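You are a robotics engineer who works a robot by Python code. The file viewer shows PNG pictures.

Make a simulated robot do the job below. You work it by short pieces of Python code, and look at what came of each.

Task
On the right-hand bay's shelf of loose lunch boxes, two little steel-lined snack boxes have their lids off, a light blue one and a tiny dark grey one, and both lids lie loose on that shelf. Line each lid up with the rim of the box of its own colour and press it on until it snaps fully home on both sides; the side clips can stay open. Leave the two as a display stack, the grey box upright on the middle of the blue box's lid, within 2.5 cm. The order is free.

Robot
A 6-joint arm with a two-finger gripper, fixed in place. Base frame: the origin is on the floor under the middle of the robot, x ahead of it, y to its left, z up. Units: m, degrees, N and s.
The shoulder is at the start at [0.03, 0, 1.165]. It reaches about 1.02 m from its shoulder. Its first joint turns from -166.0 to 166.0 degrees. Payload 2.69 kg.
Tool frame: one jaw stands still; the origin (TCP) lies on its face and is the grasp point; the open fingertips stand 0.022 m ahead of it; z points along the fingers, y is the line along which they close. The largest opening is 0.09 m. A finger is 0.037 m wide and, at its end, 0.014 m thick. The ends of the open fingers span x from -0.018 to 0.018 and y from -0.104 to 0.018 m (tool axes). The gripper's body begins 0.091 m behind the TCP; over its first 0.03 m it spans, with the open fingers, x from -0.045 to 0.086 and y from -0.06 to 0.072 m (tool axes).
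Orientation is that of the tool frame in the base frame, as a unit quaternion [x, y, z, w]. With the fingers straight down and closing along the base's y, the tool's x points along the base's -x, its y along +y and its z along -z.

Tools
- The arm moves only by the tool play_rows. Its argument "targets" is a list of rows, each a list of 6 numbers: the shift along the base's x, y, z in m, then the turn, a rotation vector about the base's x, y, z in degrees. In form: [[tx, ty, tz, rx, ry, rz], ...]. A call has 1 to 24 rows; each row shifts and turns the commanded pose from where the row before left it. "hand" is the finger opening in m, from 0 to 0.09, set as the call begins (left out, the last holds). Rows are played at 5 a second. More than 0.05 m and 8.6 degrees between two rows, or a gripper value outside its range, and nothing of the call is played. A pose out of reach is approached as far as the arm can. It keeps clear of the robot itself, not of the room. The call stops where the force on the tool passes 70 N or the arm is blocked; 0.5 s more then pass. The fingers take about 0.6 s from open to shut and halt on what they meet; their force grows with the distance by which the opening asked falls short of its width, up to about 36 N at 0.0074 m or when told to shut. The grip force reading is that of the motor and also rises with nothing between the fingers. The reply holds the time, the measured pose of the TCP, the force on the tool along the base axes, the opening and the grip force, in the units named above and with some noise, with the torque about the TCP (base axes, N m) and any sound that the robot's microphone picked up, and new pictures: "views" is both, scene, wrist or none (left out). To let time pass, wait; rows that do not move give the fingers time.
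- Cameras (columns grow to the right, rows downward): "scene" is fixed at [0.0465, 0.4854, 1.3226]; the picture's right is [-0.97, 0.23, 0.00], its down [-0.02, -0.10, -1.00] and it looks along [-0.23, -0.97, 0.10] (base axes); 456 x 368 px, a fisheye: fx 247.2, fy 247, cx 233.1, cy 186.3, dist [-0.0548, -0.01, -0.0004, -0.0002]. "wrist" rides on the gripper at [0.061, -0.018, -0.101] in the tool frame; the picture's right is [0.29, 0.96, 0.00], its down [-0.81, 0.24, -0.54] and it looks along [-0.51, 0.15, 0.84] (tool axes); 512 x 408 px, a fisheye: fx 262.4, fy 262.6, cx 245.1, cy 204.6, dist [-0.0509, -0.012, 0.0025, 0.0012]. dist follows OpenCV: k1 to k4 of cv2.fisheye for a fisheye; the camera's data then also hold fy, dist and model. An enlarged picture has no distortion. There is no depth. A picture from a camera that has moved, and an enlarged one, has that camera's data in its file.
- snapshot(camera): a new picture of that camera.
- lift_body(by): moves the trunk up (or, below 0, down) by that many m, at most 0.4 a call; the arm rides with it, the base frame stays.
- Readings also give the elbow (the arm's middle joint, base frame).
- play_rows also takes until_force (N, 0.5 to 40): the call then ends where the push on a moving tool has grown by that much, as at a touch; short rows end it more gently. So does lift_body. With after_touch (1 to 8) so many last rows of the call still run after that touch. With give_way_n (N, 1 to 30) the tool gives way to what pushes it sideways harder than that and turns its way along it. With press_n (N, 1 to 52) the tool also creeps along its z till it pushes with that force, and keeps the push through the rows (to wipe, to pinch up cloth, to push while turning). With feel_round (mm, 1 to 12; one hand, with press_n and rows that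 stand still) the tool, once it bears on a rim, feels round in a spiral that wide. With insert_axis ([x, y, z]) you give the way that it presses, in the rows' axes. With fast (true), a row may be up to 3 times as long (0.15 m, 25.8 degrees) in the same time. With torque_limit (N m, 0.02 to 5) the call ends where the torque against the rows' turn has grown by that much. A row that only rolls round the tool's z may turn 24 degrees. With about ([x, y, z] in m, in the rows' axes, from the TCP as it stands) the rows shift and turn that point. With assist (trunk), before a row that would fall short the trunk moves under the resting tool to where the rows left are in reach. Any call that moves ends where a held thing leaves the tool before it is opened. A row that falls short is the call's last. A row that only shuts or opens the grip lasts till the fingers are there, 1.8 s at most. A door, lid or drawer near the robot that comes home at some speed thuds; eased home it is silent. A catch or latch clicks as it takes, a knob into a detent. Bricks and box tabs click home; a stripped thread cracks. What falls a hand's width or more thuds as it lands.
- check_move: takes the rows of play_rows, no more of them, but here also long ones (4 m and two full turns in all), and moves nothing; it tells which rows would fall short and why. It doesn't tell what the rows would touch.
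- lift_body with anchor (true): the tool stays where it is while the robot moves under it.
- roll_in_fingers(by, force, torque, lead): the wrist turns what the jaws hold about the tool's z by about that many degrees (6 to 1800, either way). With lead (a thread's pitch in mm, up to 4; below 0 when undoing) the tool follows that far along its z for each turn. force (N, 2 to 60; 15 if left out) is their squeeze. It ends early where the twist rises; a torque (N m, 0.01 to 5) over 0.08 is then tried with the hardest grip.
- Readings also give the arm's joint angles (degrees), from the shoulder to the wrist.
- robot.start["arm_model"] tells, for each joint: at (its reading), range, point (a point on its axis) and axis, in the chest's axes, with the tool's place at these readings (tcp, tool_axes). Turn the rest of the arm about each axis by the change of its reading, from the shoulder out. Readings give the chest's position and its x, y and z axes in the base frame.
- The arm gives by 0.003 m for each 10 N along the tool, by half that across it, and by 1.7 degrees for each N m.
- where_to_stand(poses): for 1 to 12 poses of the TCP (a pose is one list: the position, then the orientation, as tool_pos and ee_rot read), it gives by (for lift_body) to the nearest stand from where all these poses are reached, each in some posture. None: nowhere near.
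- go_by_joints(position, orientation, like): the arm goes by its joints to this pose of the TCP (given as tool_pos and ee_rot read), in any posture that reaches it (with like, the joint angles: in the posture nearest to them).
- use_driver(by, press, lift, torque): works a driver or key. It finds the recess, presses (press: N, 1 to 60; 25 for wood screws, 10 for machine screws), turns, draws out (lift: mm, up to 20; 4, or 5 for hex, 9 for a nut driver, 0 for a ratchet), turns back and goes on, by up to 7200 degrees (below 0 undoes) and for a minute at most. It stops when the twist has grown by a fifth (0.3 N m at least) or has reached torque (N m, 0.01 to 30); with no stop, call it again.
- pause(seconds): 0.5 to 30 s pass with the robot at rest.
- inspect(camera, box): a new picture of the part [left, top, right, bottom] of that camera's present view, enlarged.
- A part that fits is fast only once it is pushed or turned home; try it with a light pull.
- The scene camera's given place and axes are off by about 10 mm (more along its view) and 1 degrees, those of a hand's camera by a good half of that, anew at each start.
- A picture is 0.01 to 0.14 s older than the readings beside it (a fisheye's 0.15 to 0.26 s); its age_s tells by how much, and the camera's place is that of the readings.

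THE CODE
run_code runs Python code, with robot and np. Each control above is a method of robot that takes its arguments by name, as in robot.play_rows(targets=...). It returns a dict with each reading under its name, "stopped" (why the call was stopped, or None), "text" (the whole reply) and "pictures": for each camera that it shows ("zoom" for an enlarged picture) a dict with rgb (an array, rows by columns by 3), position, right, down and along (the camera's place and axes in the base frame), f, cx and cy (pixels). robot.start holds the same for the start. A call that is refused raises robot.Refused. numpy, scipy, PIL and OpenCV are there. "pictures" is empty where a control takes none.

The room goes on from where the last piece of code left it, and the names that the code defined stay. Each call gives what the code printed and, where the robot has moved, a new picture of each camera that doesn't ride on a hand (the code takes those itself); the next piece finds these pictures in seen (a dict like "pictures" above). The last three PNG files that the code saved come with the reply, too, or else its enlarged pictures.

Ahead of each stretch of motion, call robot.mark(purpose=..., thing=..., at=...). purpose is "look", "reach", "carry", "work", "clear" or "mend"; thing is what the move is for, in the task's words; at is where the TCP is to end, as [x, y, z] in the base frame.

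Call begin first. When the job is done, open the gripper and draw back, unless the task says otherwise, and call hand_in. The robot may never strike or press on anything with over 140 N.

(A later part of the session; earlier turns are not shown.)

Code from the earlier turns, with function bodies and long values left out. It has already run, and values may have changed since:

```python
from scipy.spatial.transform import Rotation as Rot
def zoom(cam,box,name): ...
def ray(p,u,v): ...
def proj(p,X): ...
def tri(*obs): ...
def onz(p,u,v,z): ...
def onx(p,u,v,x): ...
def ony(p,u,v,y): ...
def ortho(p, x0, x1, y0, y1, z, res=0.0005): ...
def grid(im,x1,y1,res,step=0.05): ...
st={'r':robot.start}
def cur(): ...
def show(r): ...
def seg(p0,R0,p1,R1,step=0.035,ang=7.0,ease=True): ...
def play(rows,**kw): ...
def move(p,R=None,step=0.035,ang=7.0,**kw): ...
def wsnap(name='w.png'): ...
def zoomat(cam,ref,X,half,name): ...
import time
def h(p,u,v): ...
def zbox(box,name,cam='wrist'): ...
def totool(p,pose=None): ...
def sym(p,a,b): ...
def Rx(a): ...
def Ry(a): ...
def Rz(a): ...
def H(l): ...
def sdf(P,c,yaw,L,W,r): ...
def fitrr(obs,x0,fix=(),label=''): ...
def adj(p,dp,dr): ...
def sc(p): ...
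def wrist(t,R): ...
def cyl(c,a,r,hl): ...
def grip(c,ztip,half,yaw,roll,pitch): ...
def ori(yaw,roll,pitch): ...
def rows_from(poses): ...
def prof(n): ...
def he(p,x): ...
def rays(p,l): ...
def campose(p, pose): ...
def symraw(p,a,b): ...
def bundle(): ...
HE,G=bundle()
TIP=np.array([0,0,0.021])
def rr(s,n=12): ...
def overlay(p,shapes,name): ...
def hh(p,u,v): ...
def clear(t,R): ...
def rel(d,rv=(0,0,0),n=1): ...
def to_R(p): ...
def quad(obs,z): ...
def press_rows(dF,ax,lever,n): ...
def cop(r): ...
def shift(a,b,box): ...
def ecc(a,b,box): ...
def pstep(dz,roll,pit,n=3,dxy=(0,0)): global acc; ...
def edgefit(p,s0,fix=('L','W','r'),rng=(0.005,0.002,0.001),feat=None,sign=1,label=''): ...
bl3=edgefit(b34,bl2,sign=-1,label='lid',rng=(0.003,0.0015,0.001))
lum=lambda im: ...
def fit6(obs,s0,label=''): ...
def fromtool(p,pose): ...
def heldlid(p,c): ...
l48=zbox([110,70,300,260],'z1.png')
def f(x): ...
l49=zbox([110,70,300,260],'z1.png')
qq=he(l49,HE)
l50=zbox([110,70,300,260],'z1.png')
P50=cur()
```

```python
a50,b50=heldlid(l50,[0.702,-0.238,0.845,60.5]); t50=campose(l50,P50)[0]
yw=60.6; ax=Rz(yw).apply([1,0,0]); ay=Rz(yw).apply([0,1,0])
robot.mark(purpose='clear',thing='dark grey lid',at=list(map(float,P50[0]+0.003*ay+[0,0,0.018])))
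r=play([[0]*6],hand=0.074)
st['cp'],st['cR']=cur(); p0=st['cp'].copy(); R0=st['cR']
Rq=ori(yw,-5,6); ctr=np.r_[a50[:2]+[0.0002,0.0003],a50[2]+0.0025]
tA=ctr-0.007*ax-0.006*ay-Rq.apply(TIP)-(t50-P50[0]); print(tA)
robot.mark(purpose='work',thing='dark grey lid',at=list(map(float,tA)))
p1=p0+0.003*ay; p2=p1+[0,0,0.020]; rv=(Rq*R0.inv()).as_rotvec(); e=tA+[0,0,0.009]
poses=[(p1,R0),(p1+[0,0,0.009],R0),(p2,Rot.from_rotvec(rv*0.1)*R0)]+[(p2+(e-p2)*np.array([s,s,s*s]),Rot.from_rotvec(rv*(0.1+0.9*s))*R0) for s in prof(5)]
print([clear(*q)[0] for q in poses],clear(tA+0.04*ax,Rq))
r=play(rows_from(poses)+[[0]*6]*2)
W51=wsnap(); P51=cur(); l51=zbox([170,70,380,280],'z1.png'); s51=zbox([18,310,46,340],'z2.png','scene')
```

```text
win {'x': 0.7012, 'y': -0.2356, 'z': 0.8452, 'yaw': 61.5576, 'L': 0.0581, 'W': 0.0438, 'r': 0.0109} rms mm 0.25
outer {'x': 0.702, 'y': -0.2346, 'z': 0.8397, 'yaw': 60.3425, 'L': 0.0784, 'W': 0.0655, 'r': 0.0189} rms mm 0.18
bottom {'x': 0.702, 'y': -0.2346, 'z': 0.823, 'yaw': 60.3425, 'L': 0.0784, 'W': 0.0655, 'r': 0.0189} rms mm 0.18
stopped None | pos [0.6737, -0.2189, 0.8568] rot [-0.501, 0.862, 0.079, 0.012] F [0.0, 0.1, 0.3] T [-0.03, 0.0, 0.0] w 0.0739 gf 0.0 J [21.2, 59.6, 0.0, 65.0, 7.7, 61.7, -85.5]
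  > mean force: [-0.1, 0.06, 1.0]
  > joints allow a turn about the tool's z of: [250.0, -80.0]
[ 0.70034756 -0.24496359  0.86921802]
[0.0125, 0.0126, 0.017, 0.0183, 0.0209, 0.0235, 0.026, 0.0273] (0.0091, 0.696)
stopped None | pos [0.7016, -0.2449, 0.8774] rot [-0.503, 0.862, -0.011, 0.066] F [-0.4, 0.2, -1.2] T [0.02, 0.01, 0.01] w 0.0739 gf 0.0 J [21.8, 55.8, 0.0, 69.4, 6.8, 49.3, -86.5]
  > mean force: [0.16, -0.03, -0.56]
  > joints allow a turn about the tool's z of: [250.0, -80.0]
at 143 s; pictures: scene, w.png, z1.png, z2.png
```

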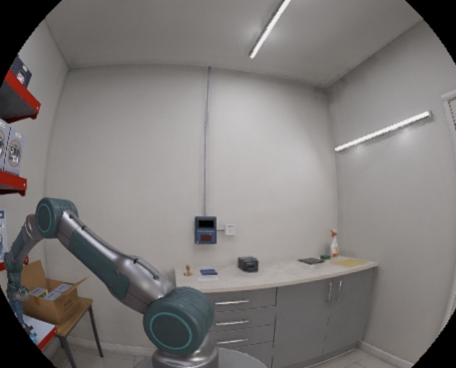

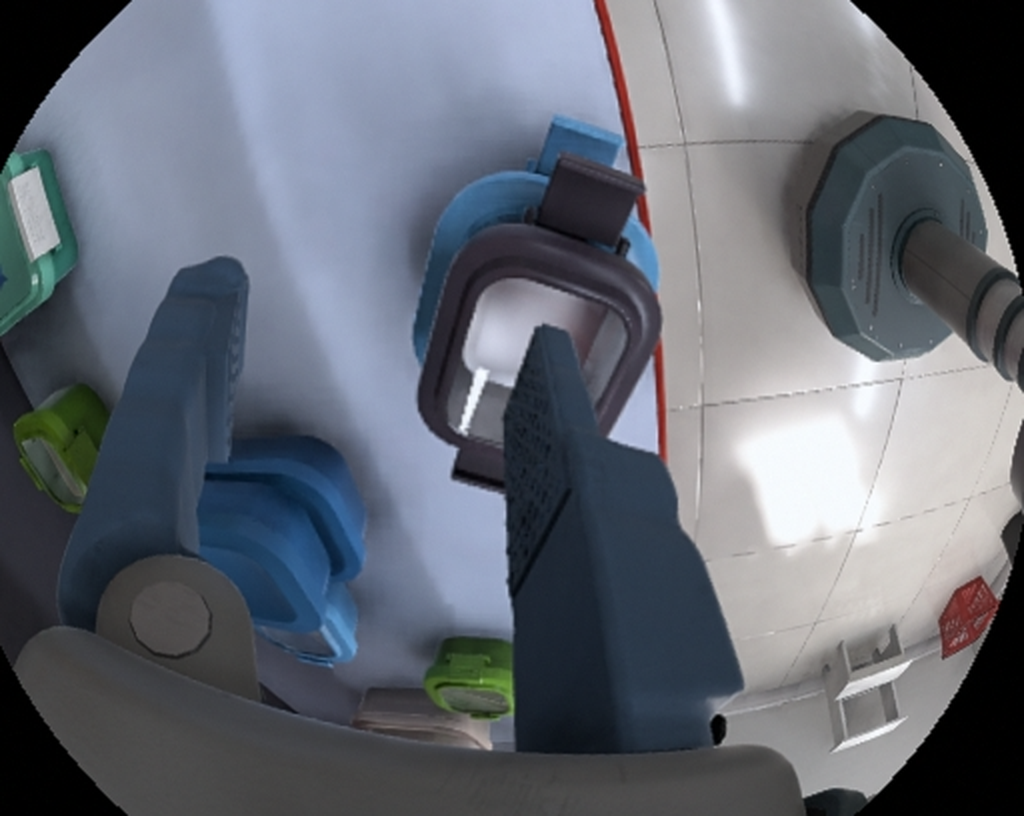

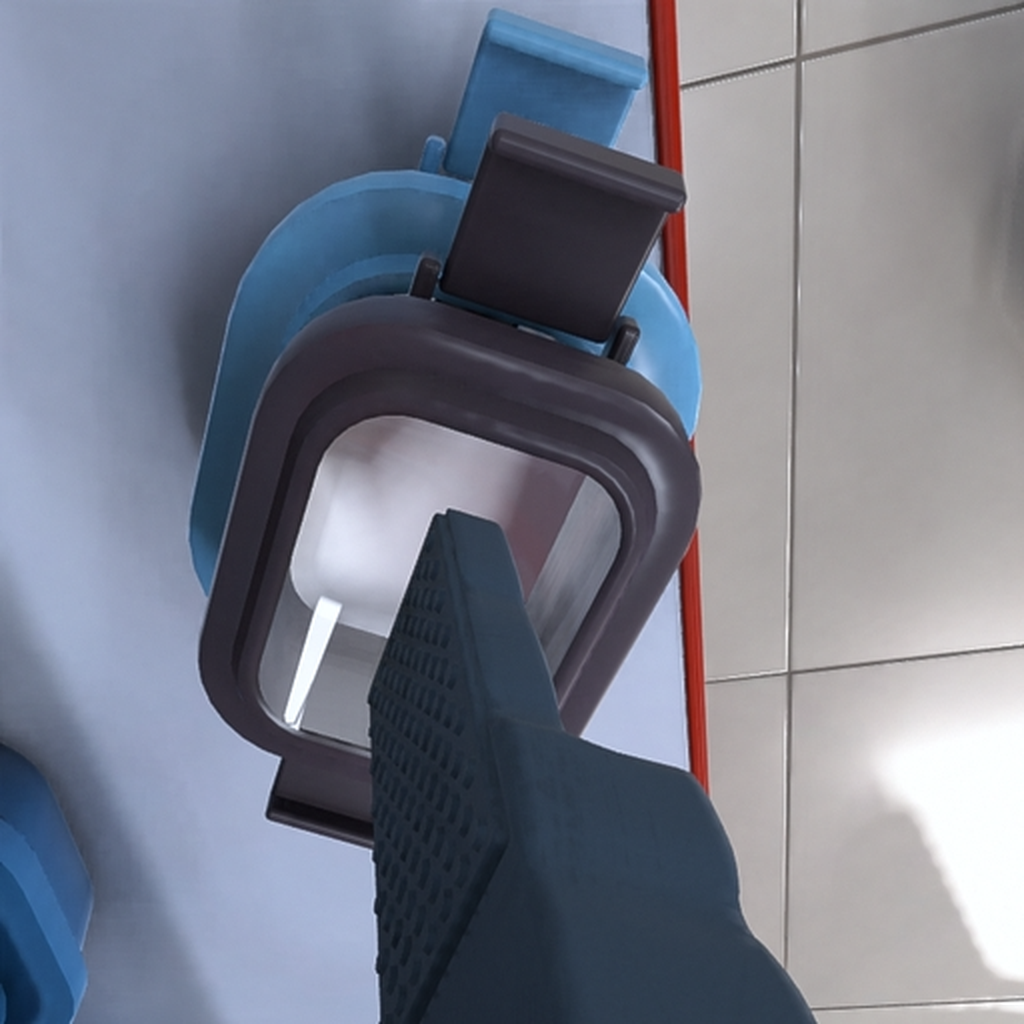

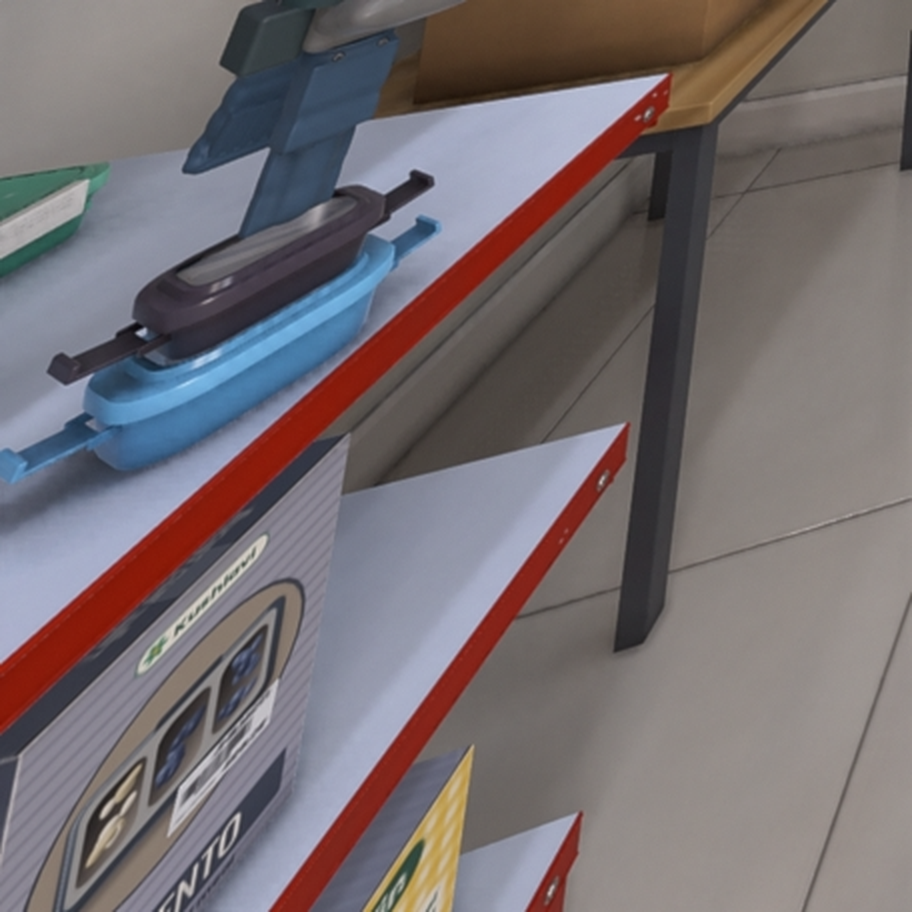

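```python
r=play([[0,0,-0.002,0,0,0]]*8,until_force=3); tA0=cur()[0]
acc=np.zeros(6)
r=pstep(-0.006,0,0,3)
Fm=np.array(r['mean force'])
if np.hypot(*Fm[:2])<0.3*Fm[2]:
    r=pstep(-0.007,0,0,3,Fm[:2]*0.0002)
l52=zbox([170,70,380,280],'z1.png'); s52=zbox([18,310,46,340],'z2.png','scene')
```

```text
stopped stopped in row 5: the force on the tool changed by as much as was asked; the commanded pose now lies on the row's line, as far along as the tool got | pos [0.7008, -0.2463, 0.8723] rot [-0.503, 0.862, -0.01, 0.065] F [-0.8, -0.6, 2.5] T [-0.04, 0.02, 0.02] w 0.0739 gf 0.1 J [21.9, 56.1, 0.0, 69.5, 6.8, 48.8, -86.6]
  > joints allow a turn about the tool's z of: [260.0, -80.0]
  > stopped in row 5: the force on the tool changed by as much as was asked; the commanded pose now lies on the row's line, as far along as the tool got
stopped None | pos [0.7008, -0.2463, 0.8718] rot [-0.503, 0.862, -0.012, 0.064] F [0.5, 0.2, 8.3] T [-0.13, 0.1, 0.0] w 0.0739 gf 0.2 J [21.8, 56.2, 0.0, 69.5, 6.7, 48.5, -86.5]
  > mean force: [-0.69, -0.98, 8.78]
  > joints allow a turn about the tool's z of: [260.0, -80.0]
   CoP along ax -0.0163 ay 0.0024
stopped None | pos [0.7009, -0.2462, 0.8717] rot [-0.502, 0.862, -0.013, 0.062] F [-4.8, 0.6, 22.4] T [-0.18, 0.31, -0.04] w 0.0739 gf 0.0 J [21.7, 56.9, 0.0, 68.4, 6.2, 49.2, -86.0]
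  > mean force: [-4.99, 1.0, 22.55]
  > joints allow a turn about the tool's z of: [260.0, -80.0]
   CoP along ax -0.0126 ay 0.0046
at 147 s; pictures: scene, z1.png, z2.png
```

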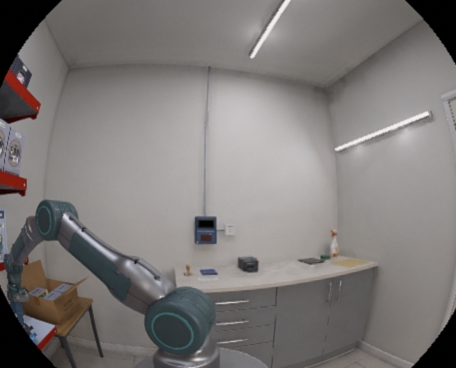

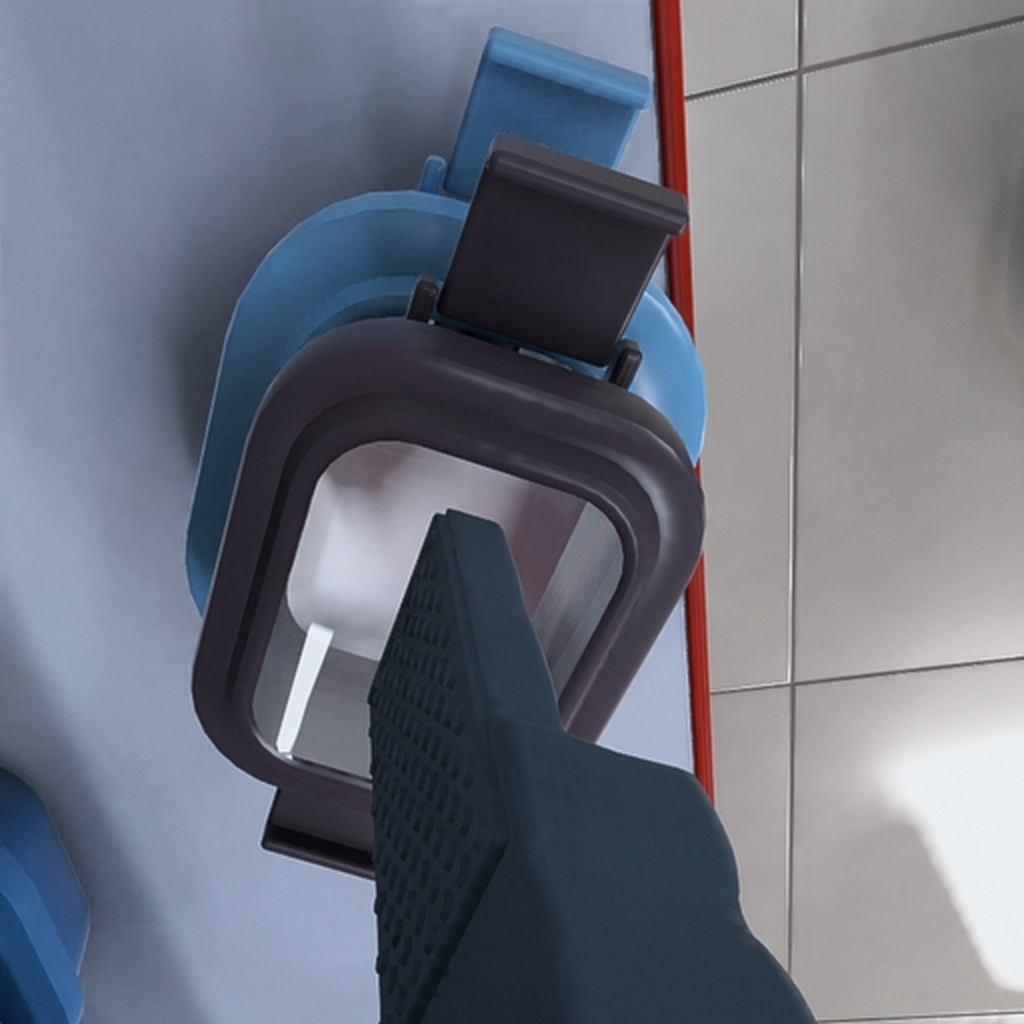

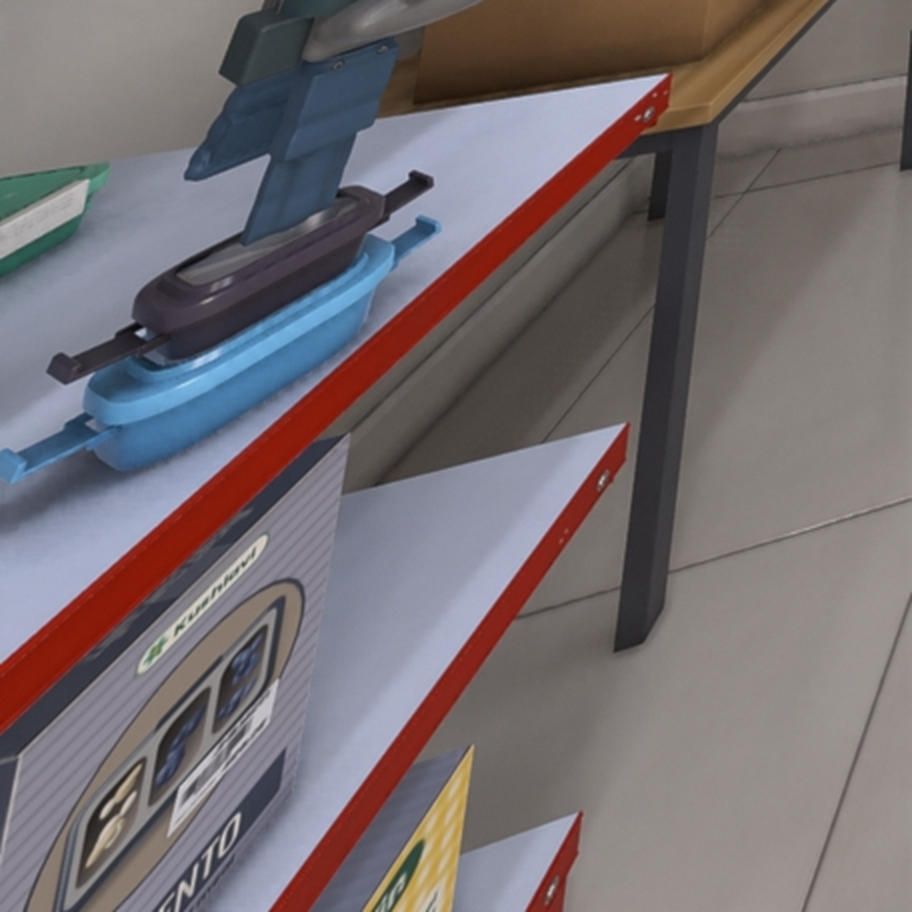

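```python
tB=tA0+0.041*ax
robot.mark(purpose='work',thing='dark grey lid',at=list(map(float,tB)))
rows=rel(-acc[:3],n=4)+[[0,0,0.005,0,0,0]]+rel(0.007*ax+[0,0,0.003],-0.4*ax)+rel(0.027*ax,-1.2*ax,2)+rel(0.007*ax+[0,0,-0.001],-0.4*ax)
r=play(rows)
r=play([[0,0,-0.002,0,0,0]]*7,until_force=3); tB0=cur()[0]
acc=np.zeros(6)
r=pstep(-0.007,0,0,3,(-0.0003,0))
Fm=np.array(r['mean force'])
if np.hypot(*Fm[:2])<0.3*Fm[2]:
    r=pstep(-0.007,0,0,3,Fm[:2]*0.0002+[-0.0005,0])
l53=zbox([170,70,380,280],'z1.png'); s53=zbox([18,310,46,340],'z2.png','scene')
```

```text
stopped None | pos [0.72, -0.2082, 0.8829] rot [-0.499, 0.863, -0.026, 0.075] F [0.1, -0.3, 0.3] T [-0.01, 0.0, 0.04] w 0.0739 gf 0.0 J [18.3, 55.0, 0.0, 70.2, 6.0, 46.8, -82.2]
  > joints allow a turn about the tool's z of: [250.0, -90.0]
stopped stopped in row 6: the force on the tool changed by as much as was asked; the commanded pose now lies on the row's line, as far along as the tool got | pos [0.7207, -0.2088, 0.8736] rot [-0.499, 0.863, -0.026, 0.075] F [1.4, 0.9, 1.0] T [-0.05, -0.03, 0.02] w 0.0739 gf 0.0 J [18.3, 55.8, 0.0, 70.2, 6.2, 46.0, -82.5]
  > joints allow a turn about the tool's z of: [250.0, -90.0]
  > stopped in row 6: the force on the tool changed by as much as was asked; the commanded pose now lies on the row's line, as far along as the tool got
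stopped None | pos [0.7207, -0.2102, 0.8719] rot [-0.499, 0.863, -0.027, 0.074] F [1.1, 3.1, 11.1] T [-0.06, 0.09, -0.01] w 0.0739 gf 0.1 J [18.3, 56.1, 0.0, 70.0, 6.0, 45.9, -82.3]
  > mean force: [0.26, 2.08, 11.39]
  > joints allow a turn about the tool's z of: [250.0, -90.0]
   CoP along ax -0.0112 ay 0.0032
stopped None | pos [0.7209, -0.2103, 0.8716] rot [-0.5, 0.863, -0.03, 0.073] F [-1.1, 2.9, 23.8] T [-0.12, 0.27, -0.1] w 0.0739 gf 0.1 J [18.2, 56.4, 0.0, 69.5, 5.6, 46.0, -81.9]
  > mean force: [-1.68, 2.81, 23.89]
  > joints allow a turn about the tool's z of: [250.0, -90.0]
   CoP along ax -0.0110 ay 0.0055
at 153 s; pictures: scene, z1.png, z2.png
```

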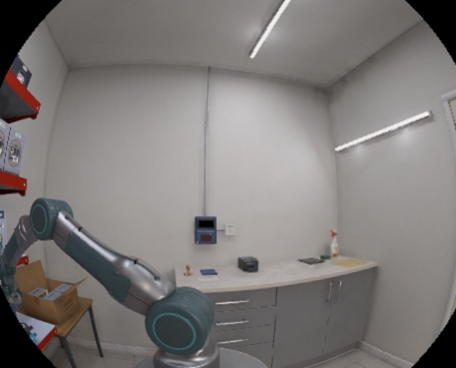

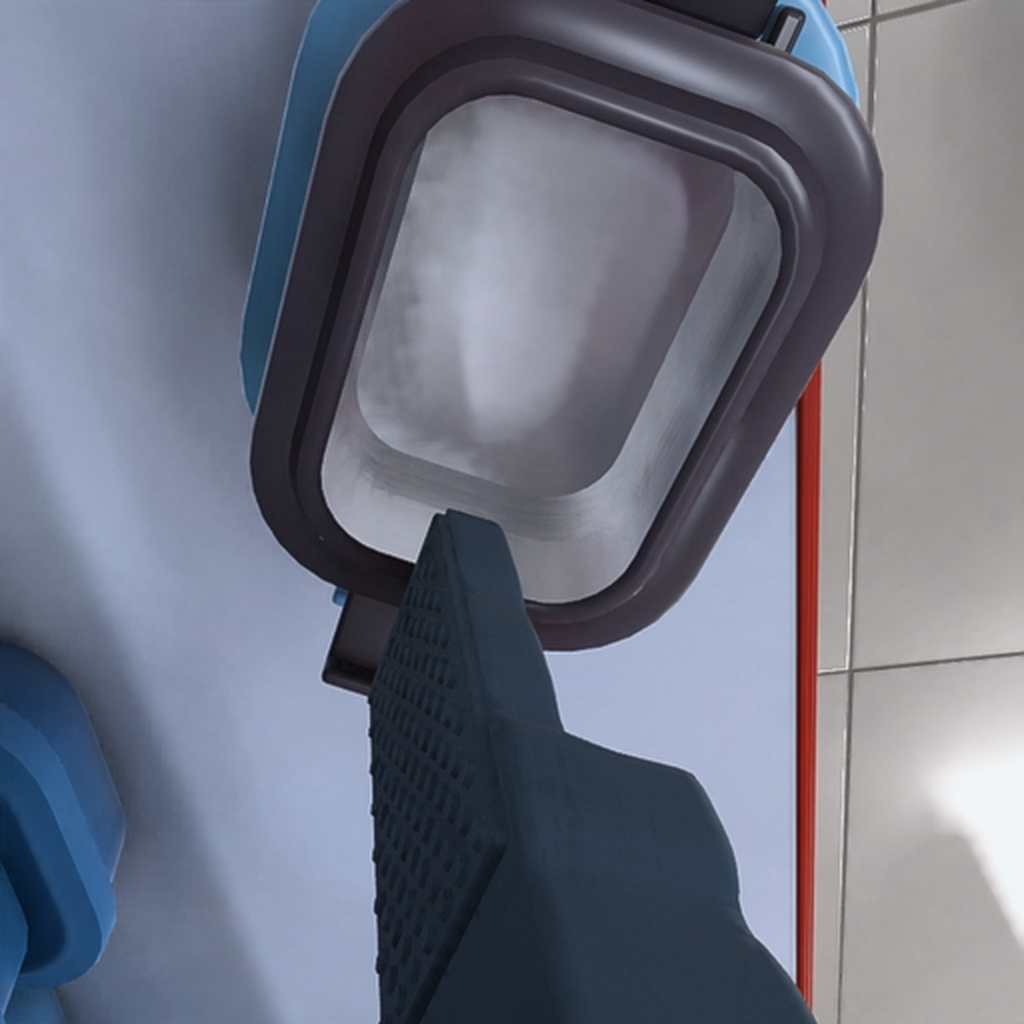

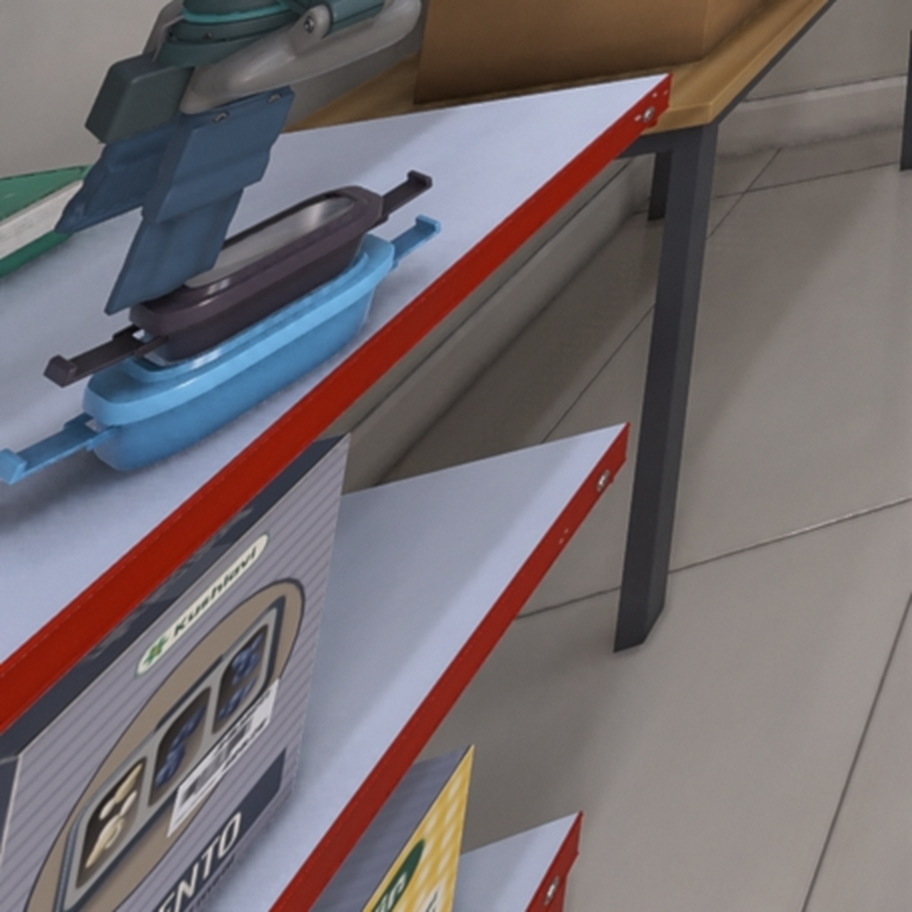

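```python
robot.mark(purpose='clear',thing='display stack',at=[0.60,-0.19,0.94])
r=play(rel(-acc[:3],n=4)+[[0,0,0.008,0,0,0]])
r=play([[-0.008,0.001,0.015,0,0,0],[-0.022,0.004,0.017,0,0,0],[-0.035,0.006,0.014,0,0,0],[-0.035,0.006,0.009,0,0,0],[-0.02,0.003,0.004,0,0,0]],hand=0.09)
r=robot.pause(seconds=1.5); st['r']=r; show(r)
W54=wsnap(); f54=zoomat('wrist',he(W54,HE),[0.702,-0.237,0.82],75,'z1.png'); s54=zbox([18,310,46,340],'z2.png','scene')
```

```text
stopped None | pos [0.7202, -0.209, 0.8816] rot [-0.499, 0.863, -0.025, 0.074] F [0.7, -0.5, -0.7] T [0.0, 0.03, -0.01] w 0.0739 gf 0.1 J [18.4, 55.2, 0.0, 70.2, 6.1, 46.7, -82.4]
  > joints allow a turn about the tool's z of: [250.0, -90.0]
stopped None | pos [0.6002, -0.1913, 0.9403] rot [-0.499, 0.863, -0.025, 0.075] F [0.0, -0.2, -0.5] T [0.01, 0.03, 0.0] w 0.0896 gf 0.1 J [20.4, 35.8, 0.0, 98.5, 7.8, 38.0, -86.3]
  > joints allow a turn about the tool's z of: [260.0, -80.0]
stopped None | pos [0.6003, -0.1914, 0.9404] rot [-0.5, 0.863, -0.025, 0.074] F [-0.4, -0.9, 0.7] T [0.0, 0.02, 0.03] w 0.0896 gf 0.1 J [20.4, 35.8, 0.0, 98.4, 7.7, 38.2, -86.3]
  > mean force: [0.01, -0.09, -0.07]
at 158 s; pictures: scene, w.png, z1.png, z2.png
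```

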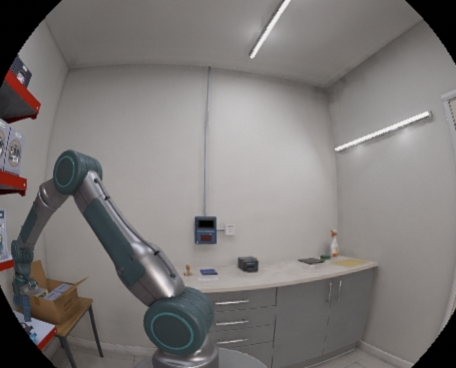

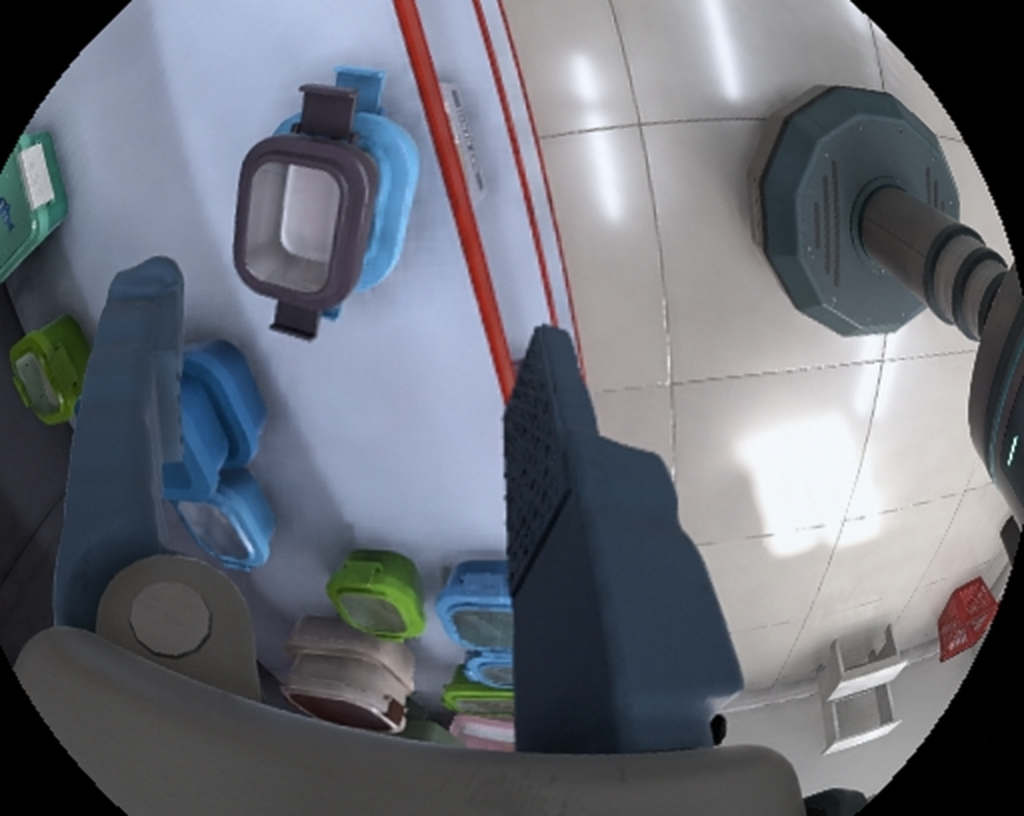

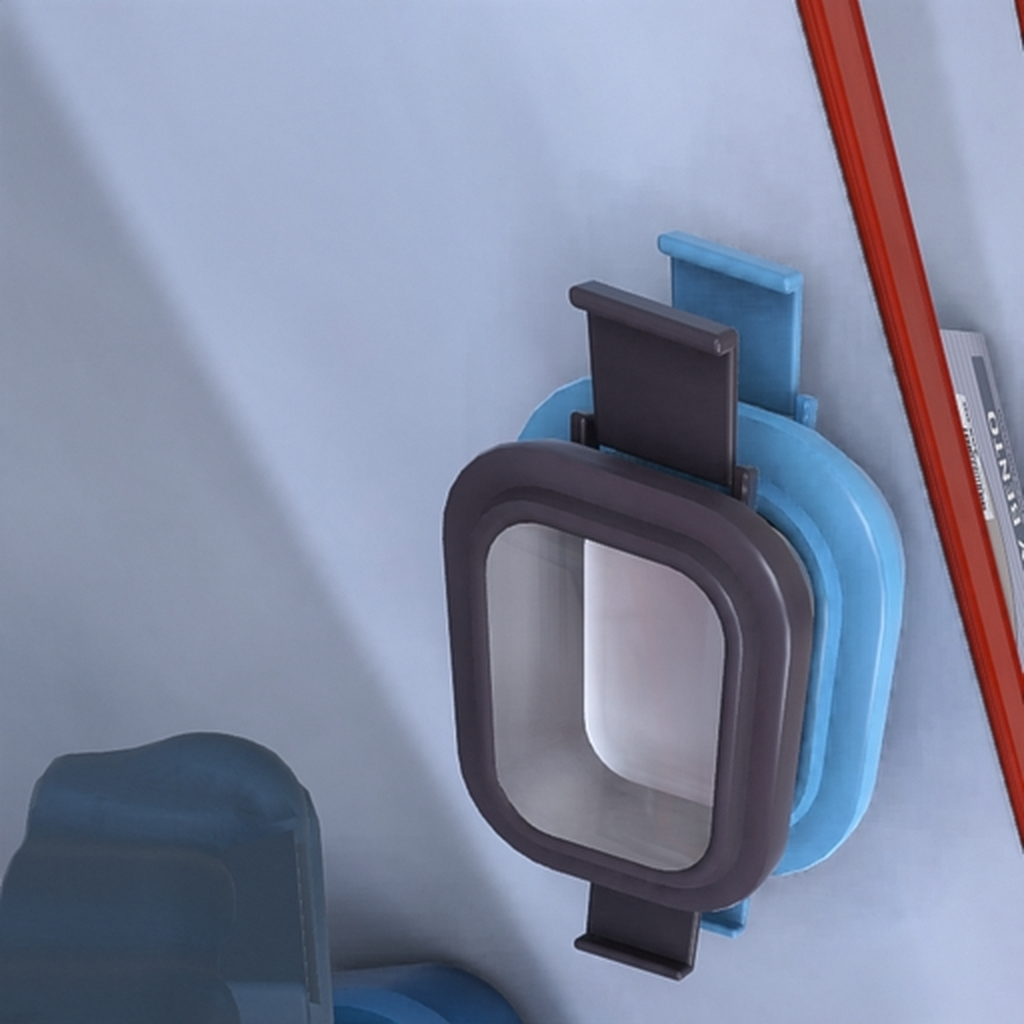

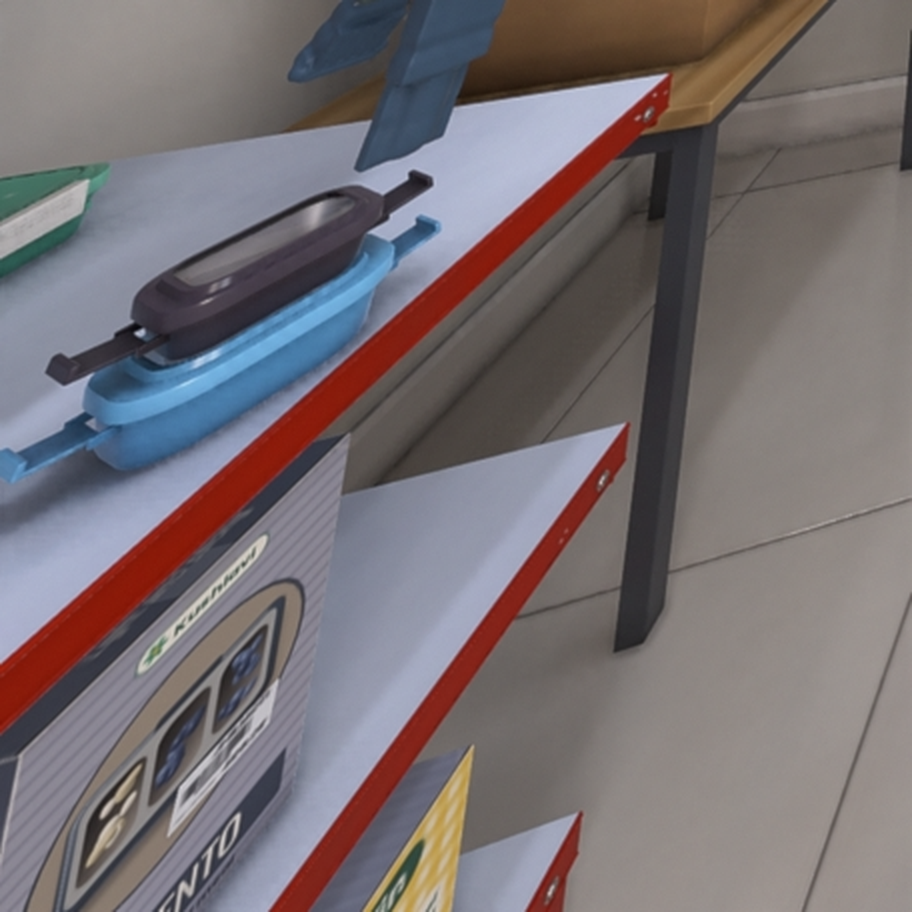

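```python
x0=a50.copy()
g=fitrr([(he(f54,HE),H([(535,523),(505,528),(488,553),(487,620),(492,700),(497,780),(515,812),(560,840),(620,858),(670,870),(700,857),(711,820),(718,740),(724,650),(712,605),(680,572),(610,546)]))],x0,fix=('L','W','r'),label='grey')
x0=bl3.copy()
b=fitrr([(he(f54,HE),H([(580,381),(550,396),(526,425),(770,425),(820,452),(862,500),(884,560),(884,630),(874,740),(860,820),(830,858),(790,874)]))],x0,fix=('L','W','r'),label='blue')
print('offset mm',np.linalg.norm(g[:2]-b[:2])*1000)
```

```text
grey {'x': 0.7021, 'y': -0.2367, 'z': 0.8471, 'yaw': 60.5824, 'L': 0.0581, 'W': 0.0438, 'r': 0.0109} rms mm 0.18
blue {'x': 0.7019, 'y': -0.2372, 'z': 0.8054, 'yaw': 63.5404, 'L': 0.0964, 'W': 0.0822, 'r': 0.0298} rms mm 0.31
offset mm 0.5735615289745609
at 158 s; pictures: none, as the robot has not moved
```

Request:
hand_in()

```text
Handed in.
```

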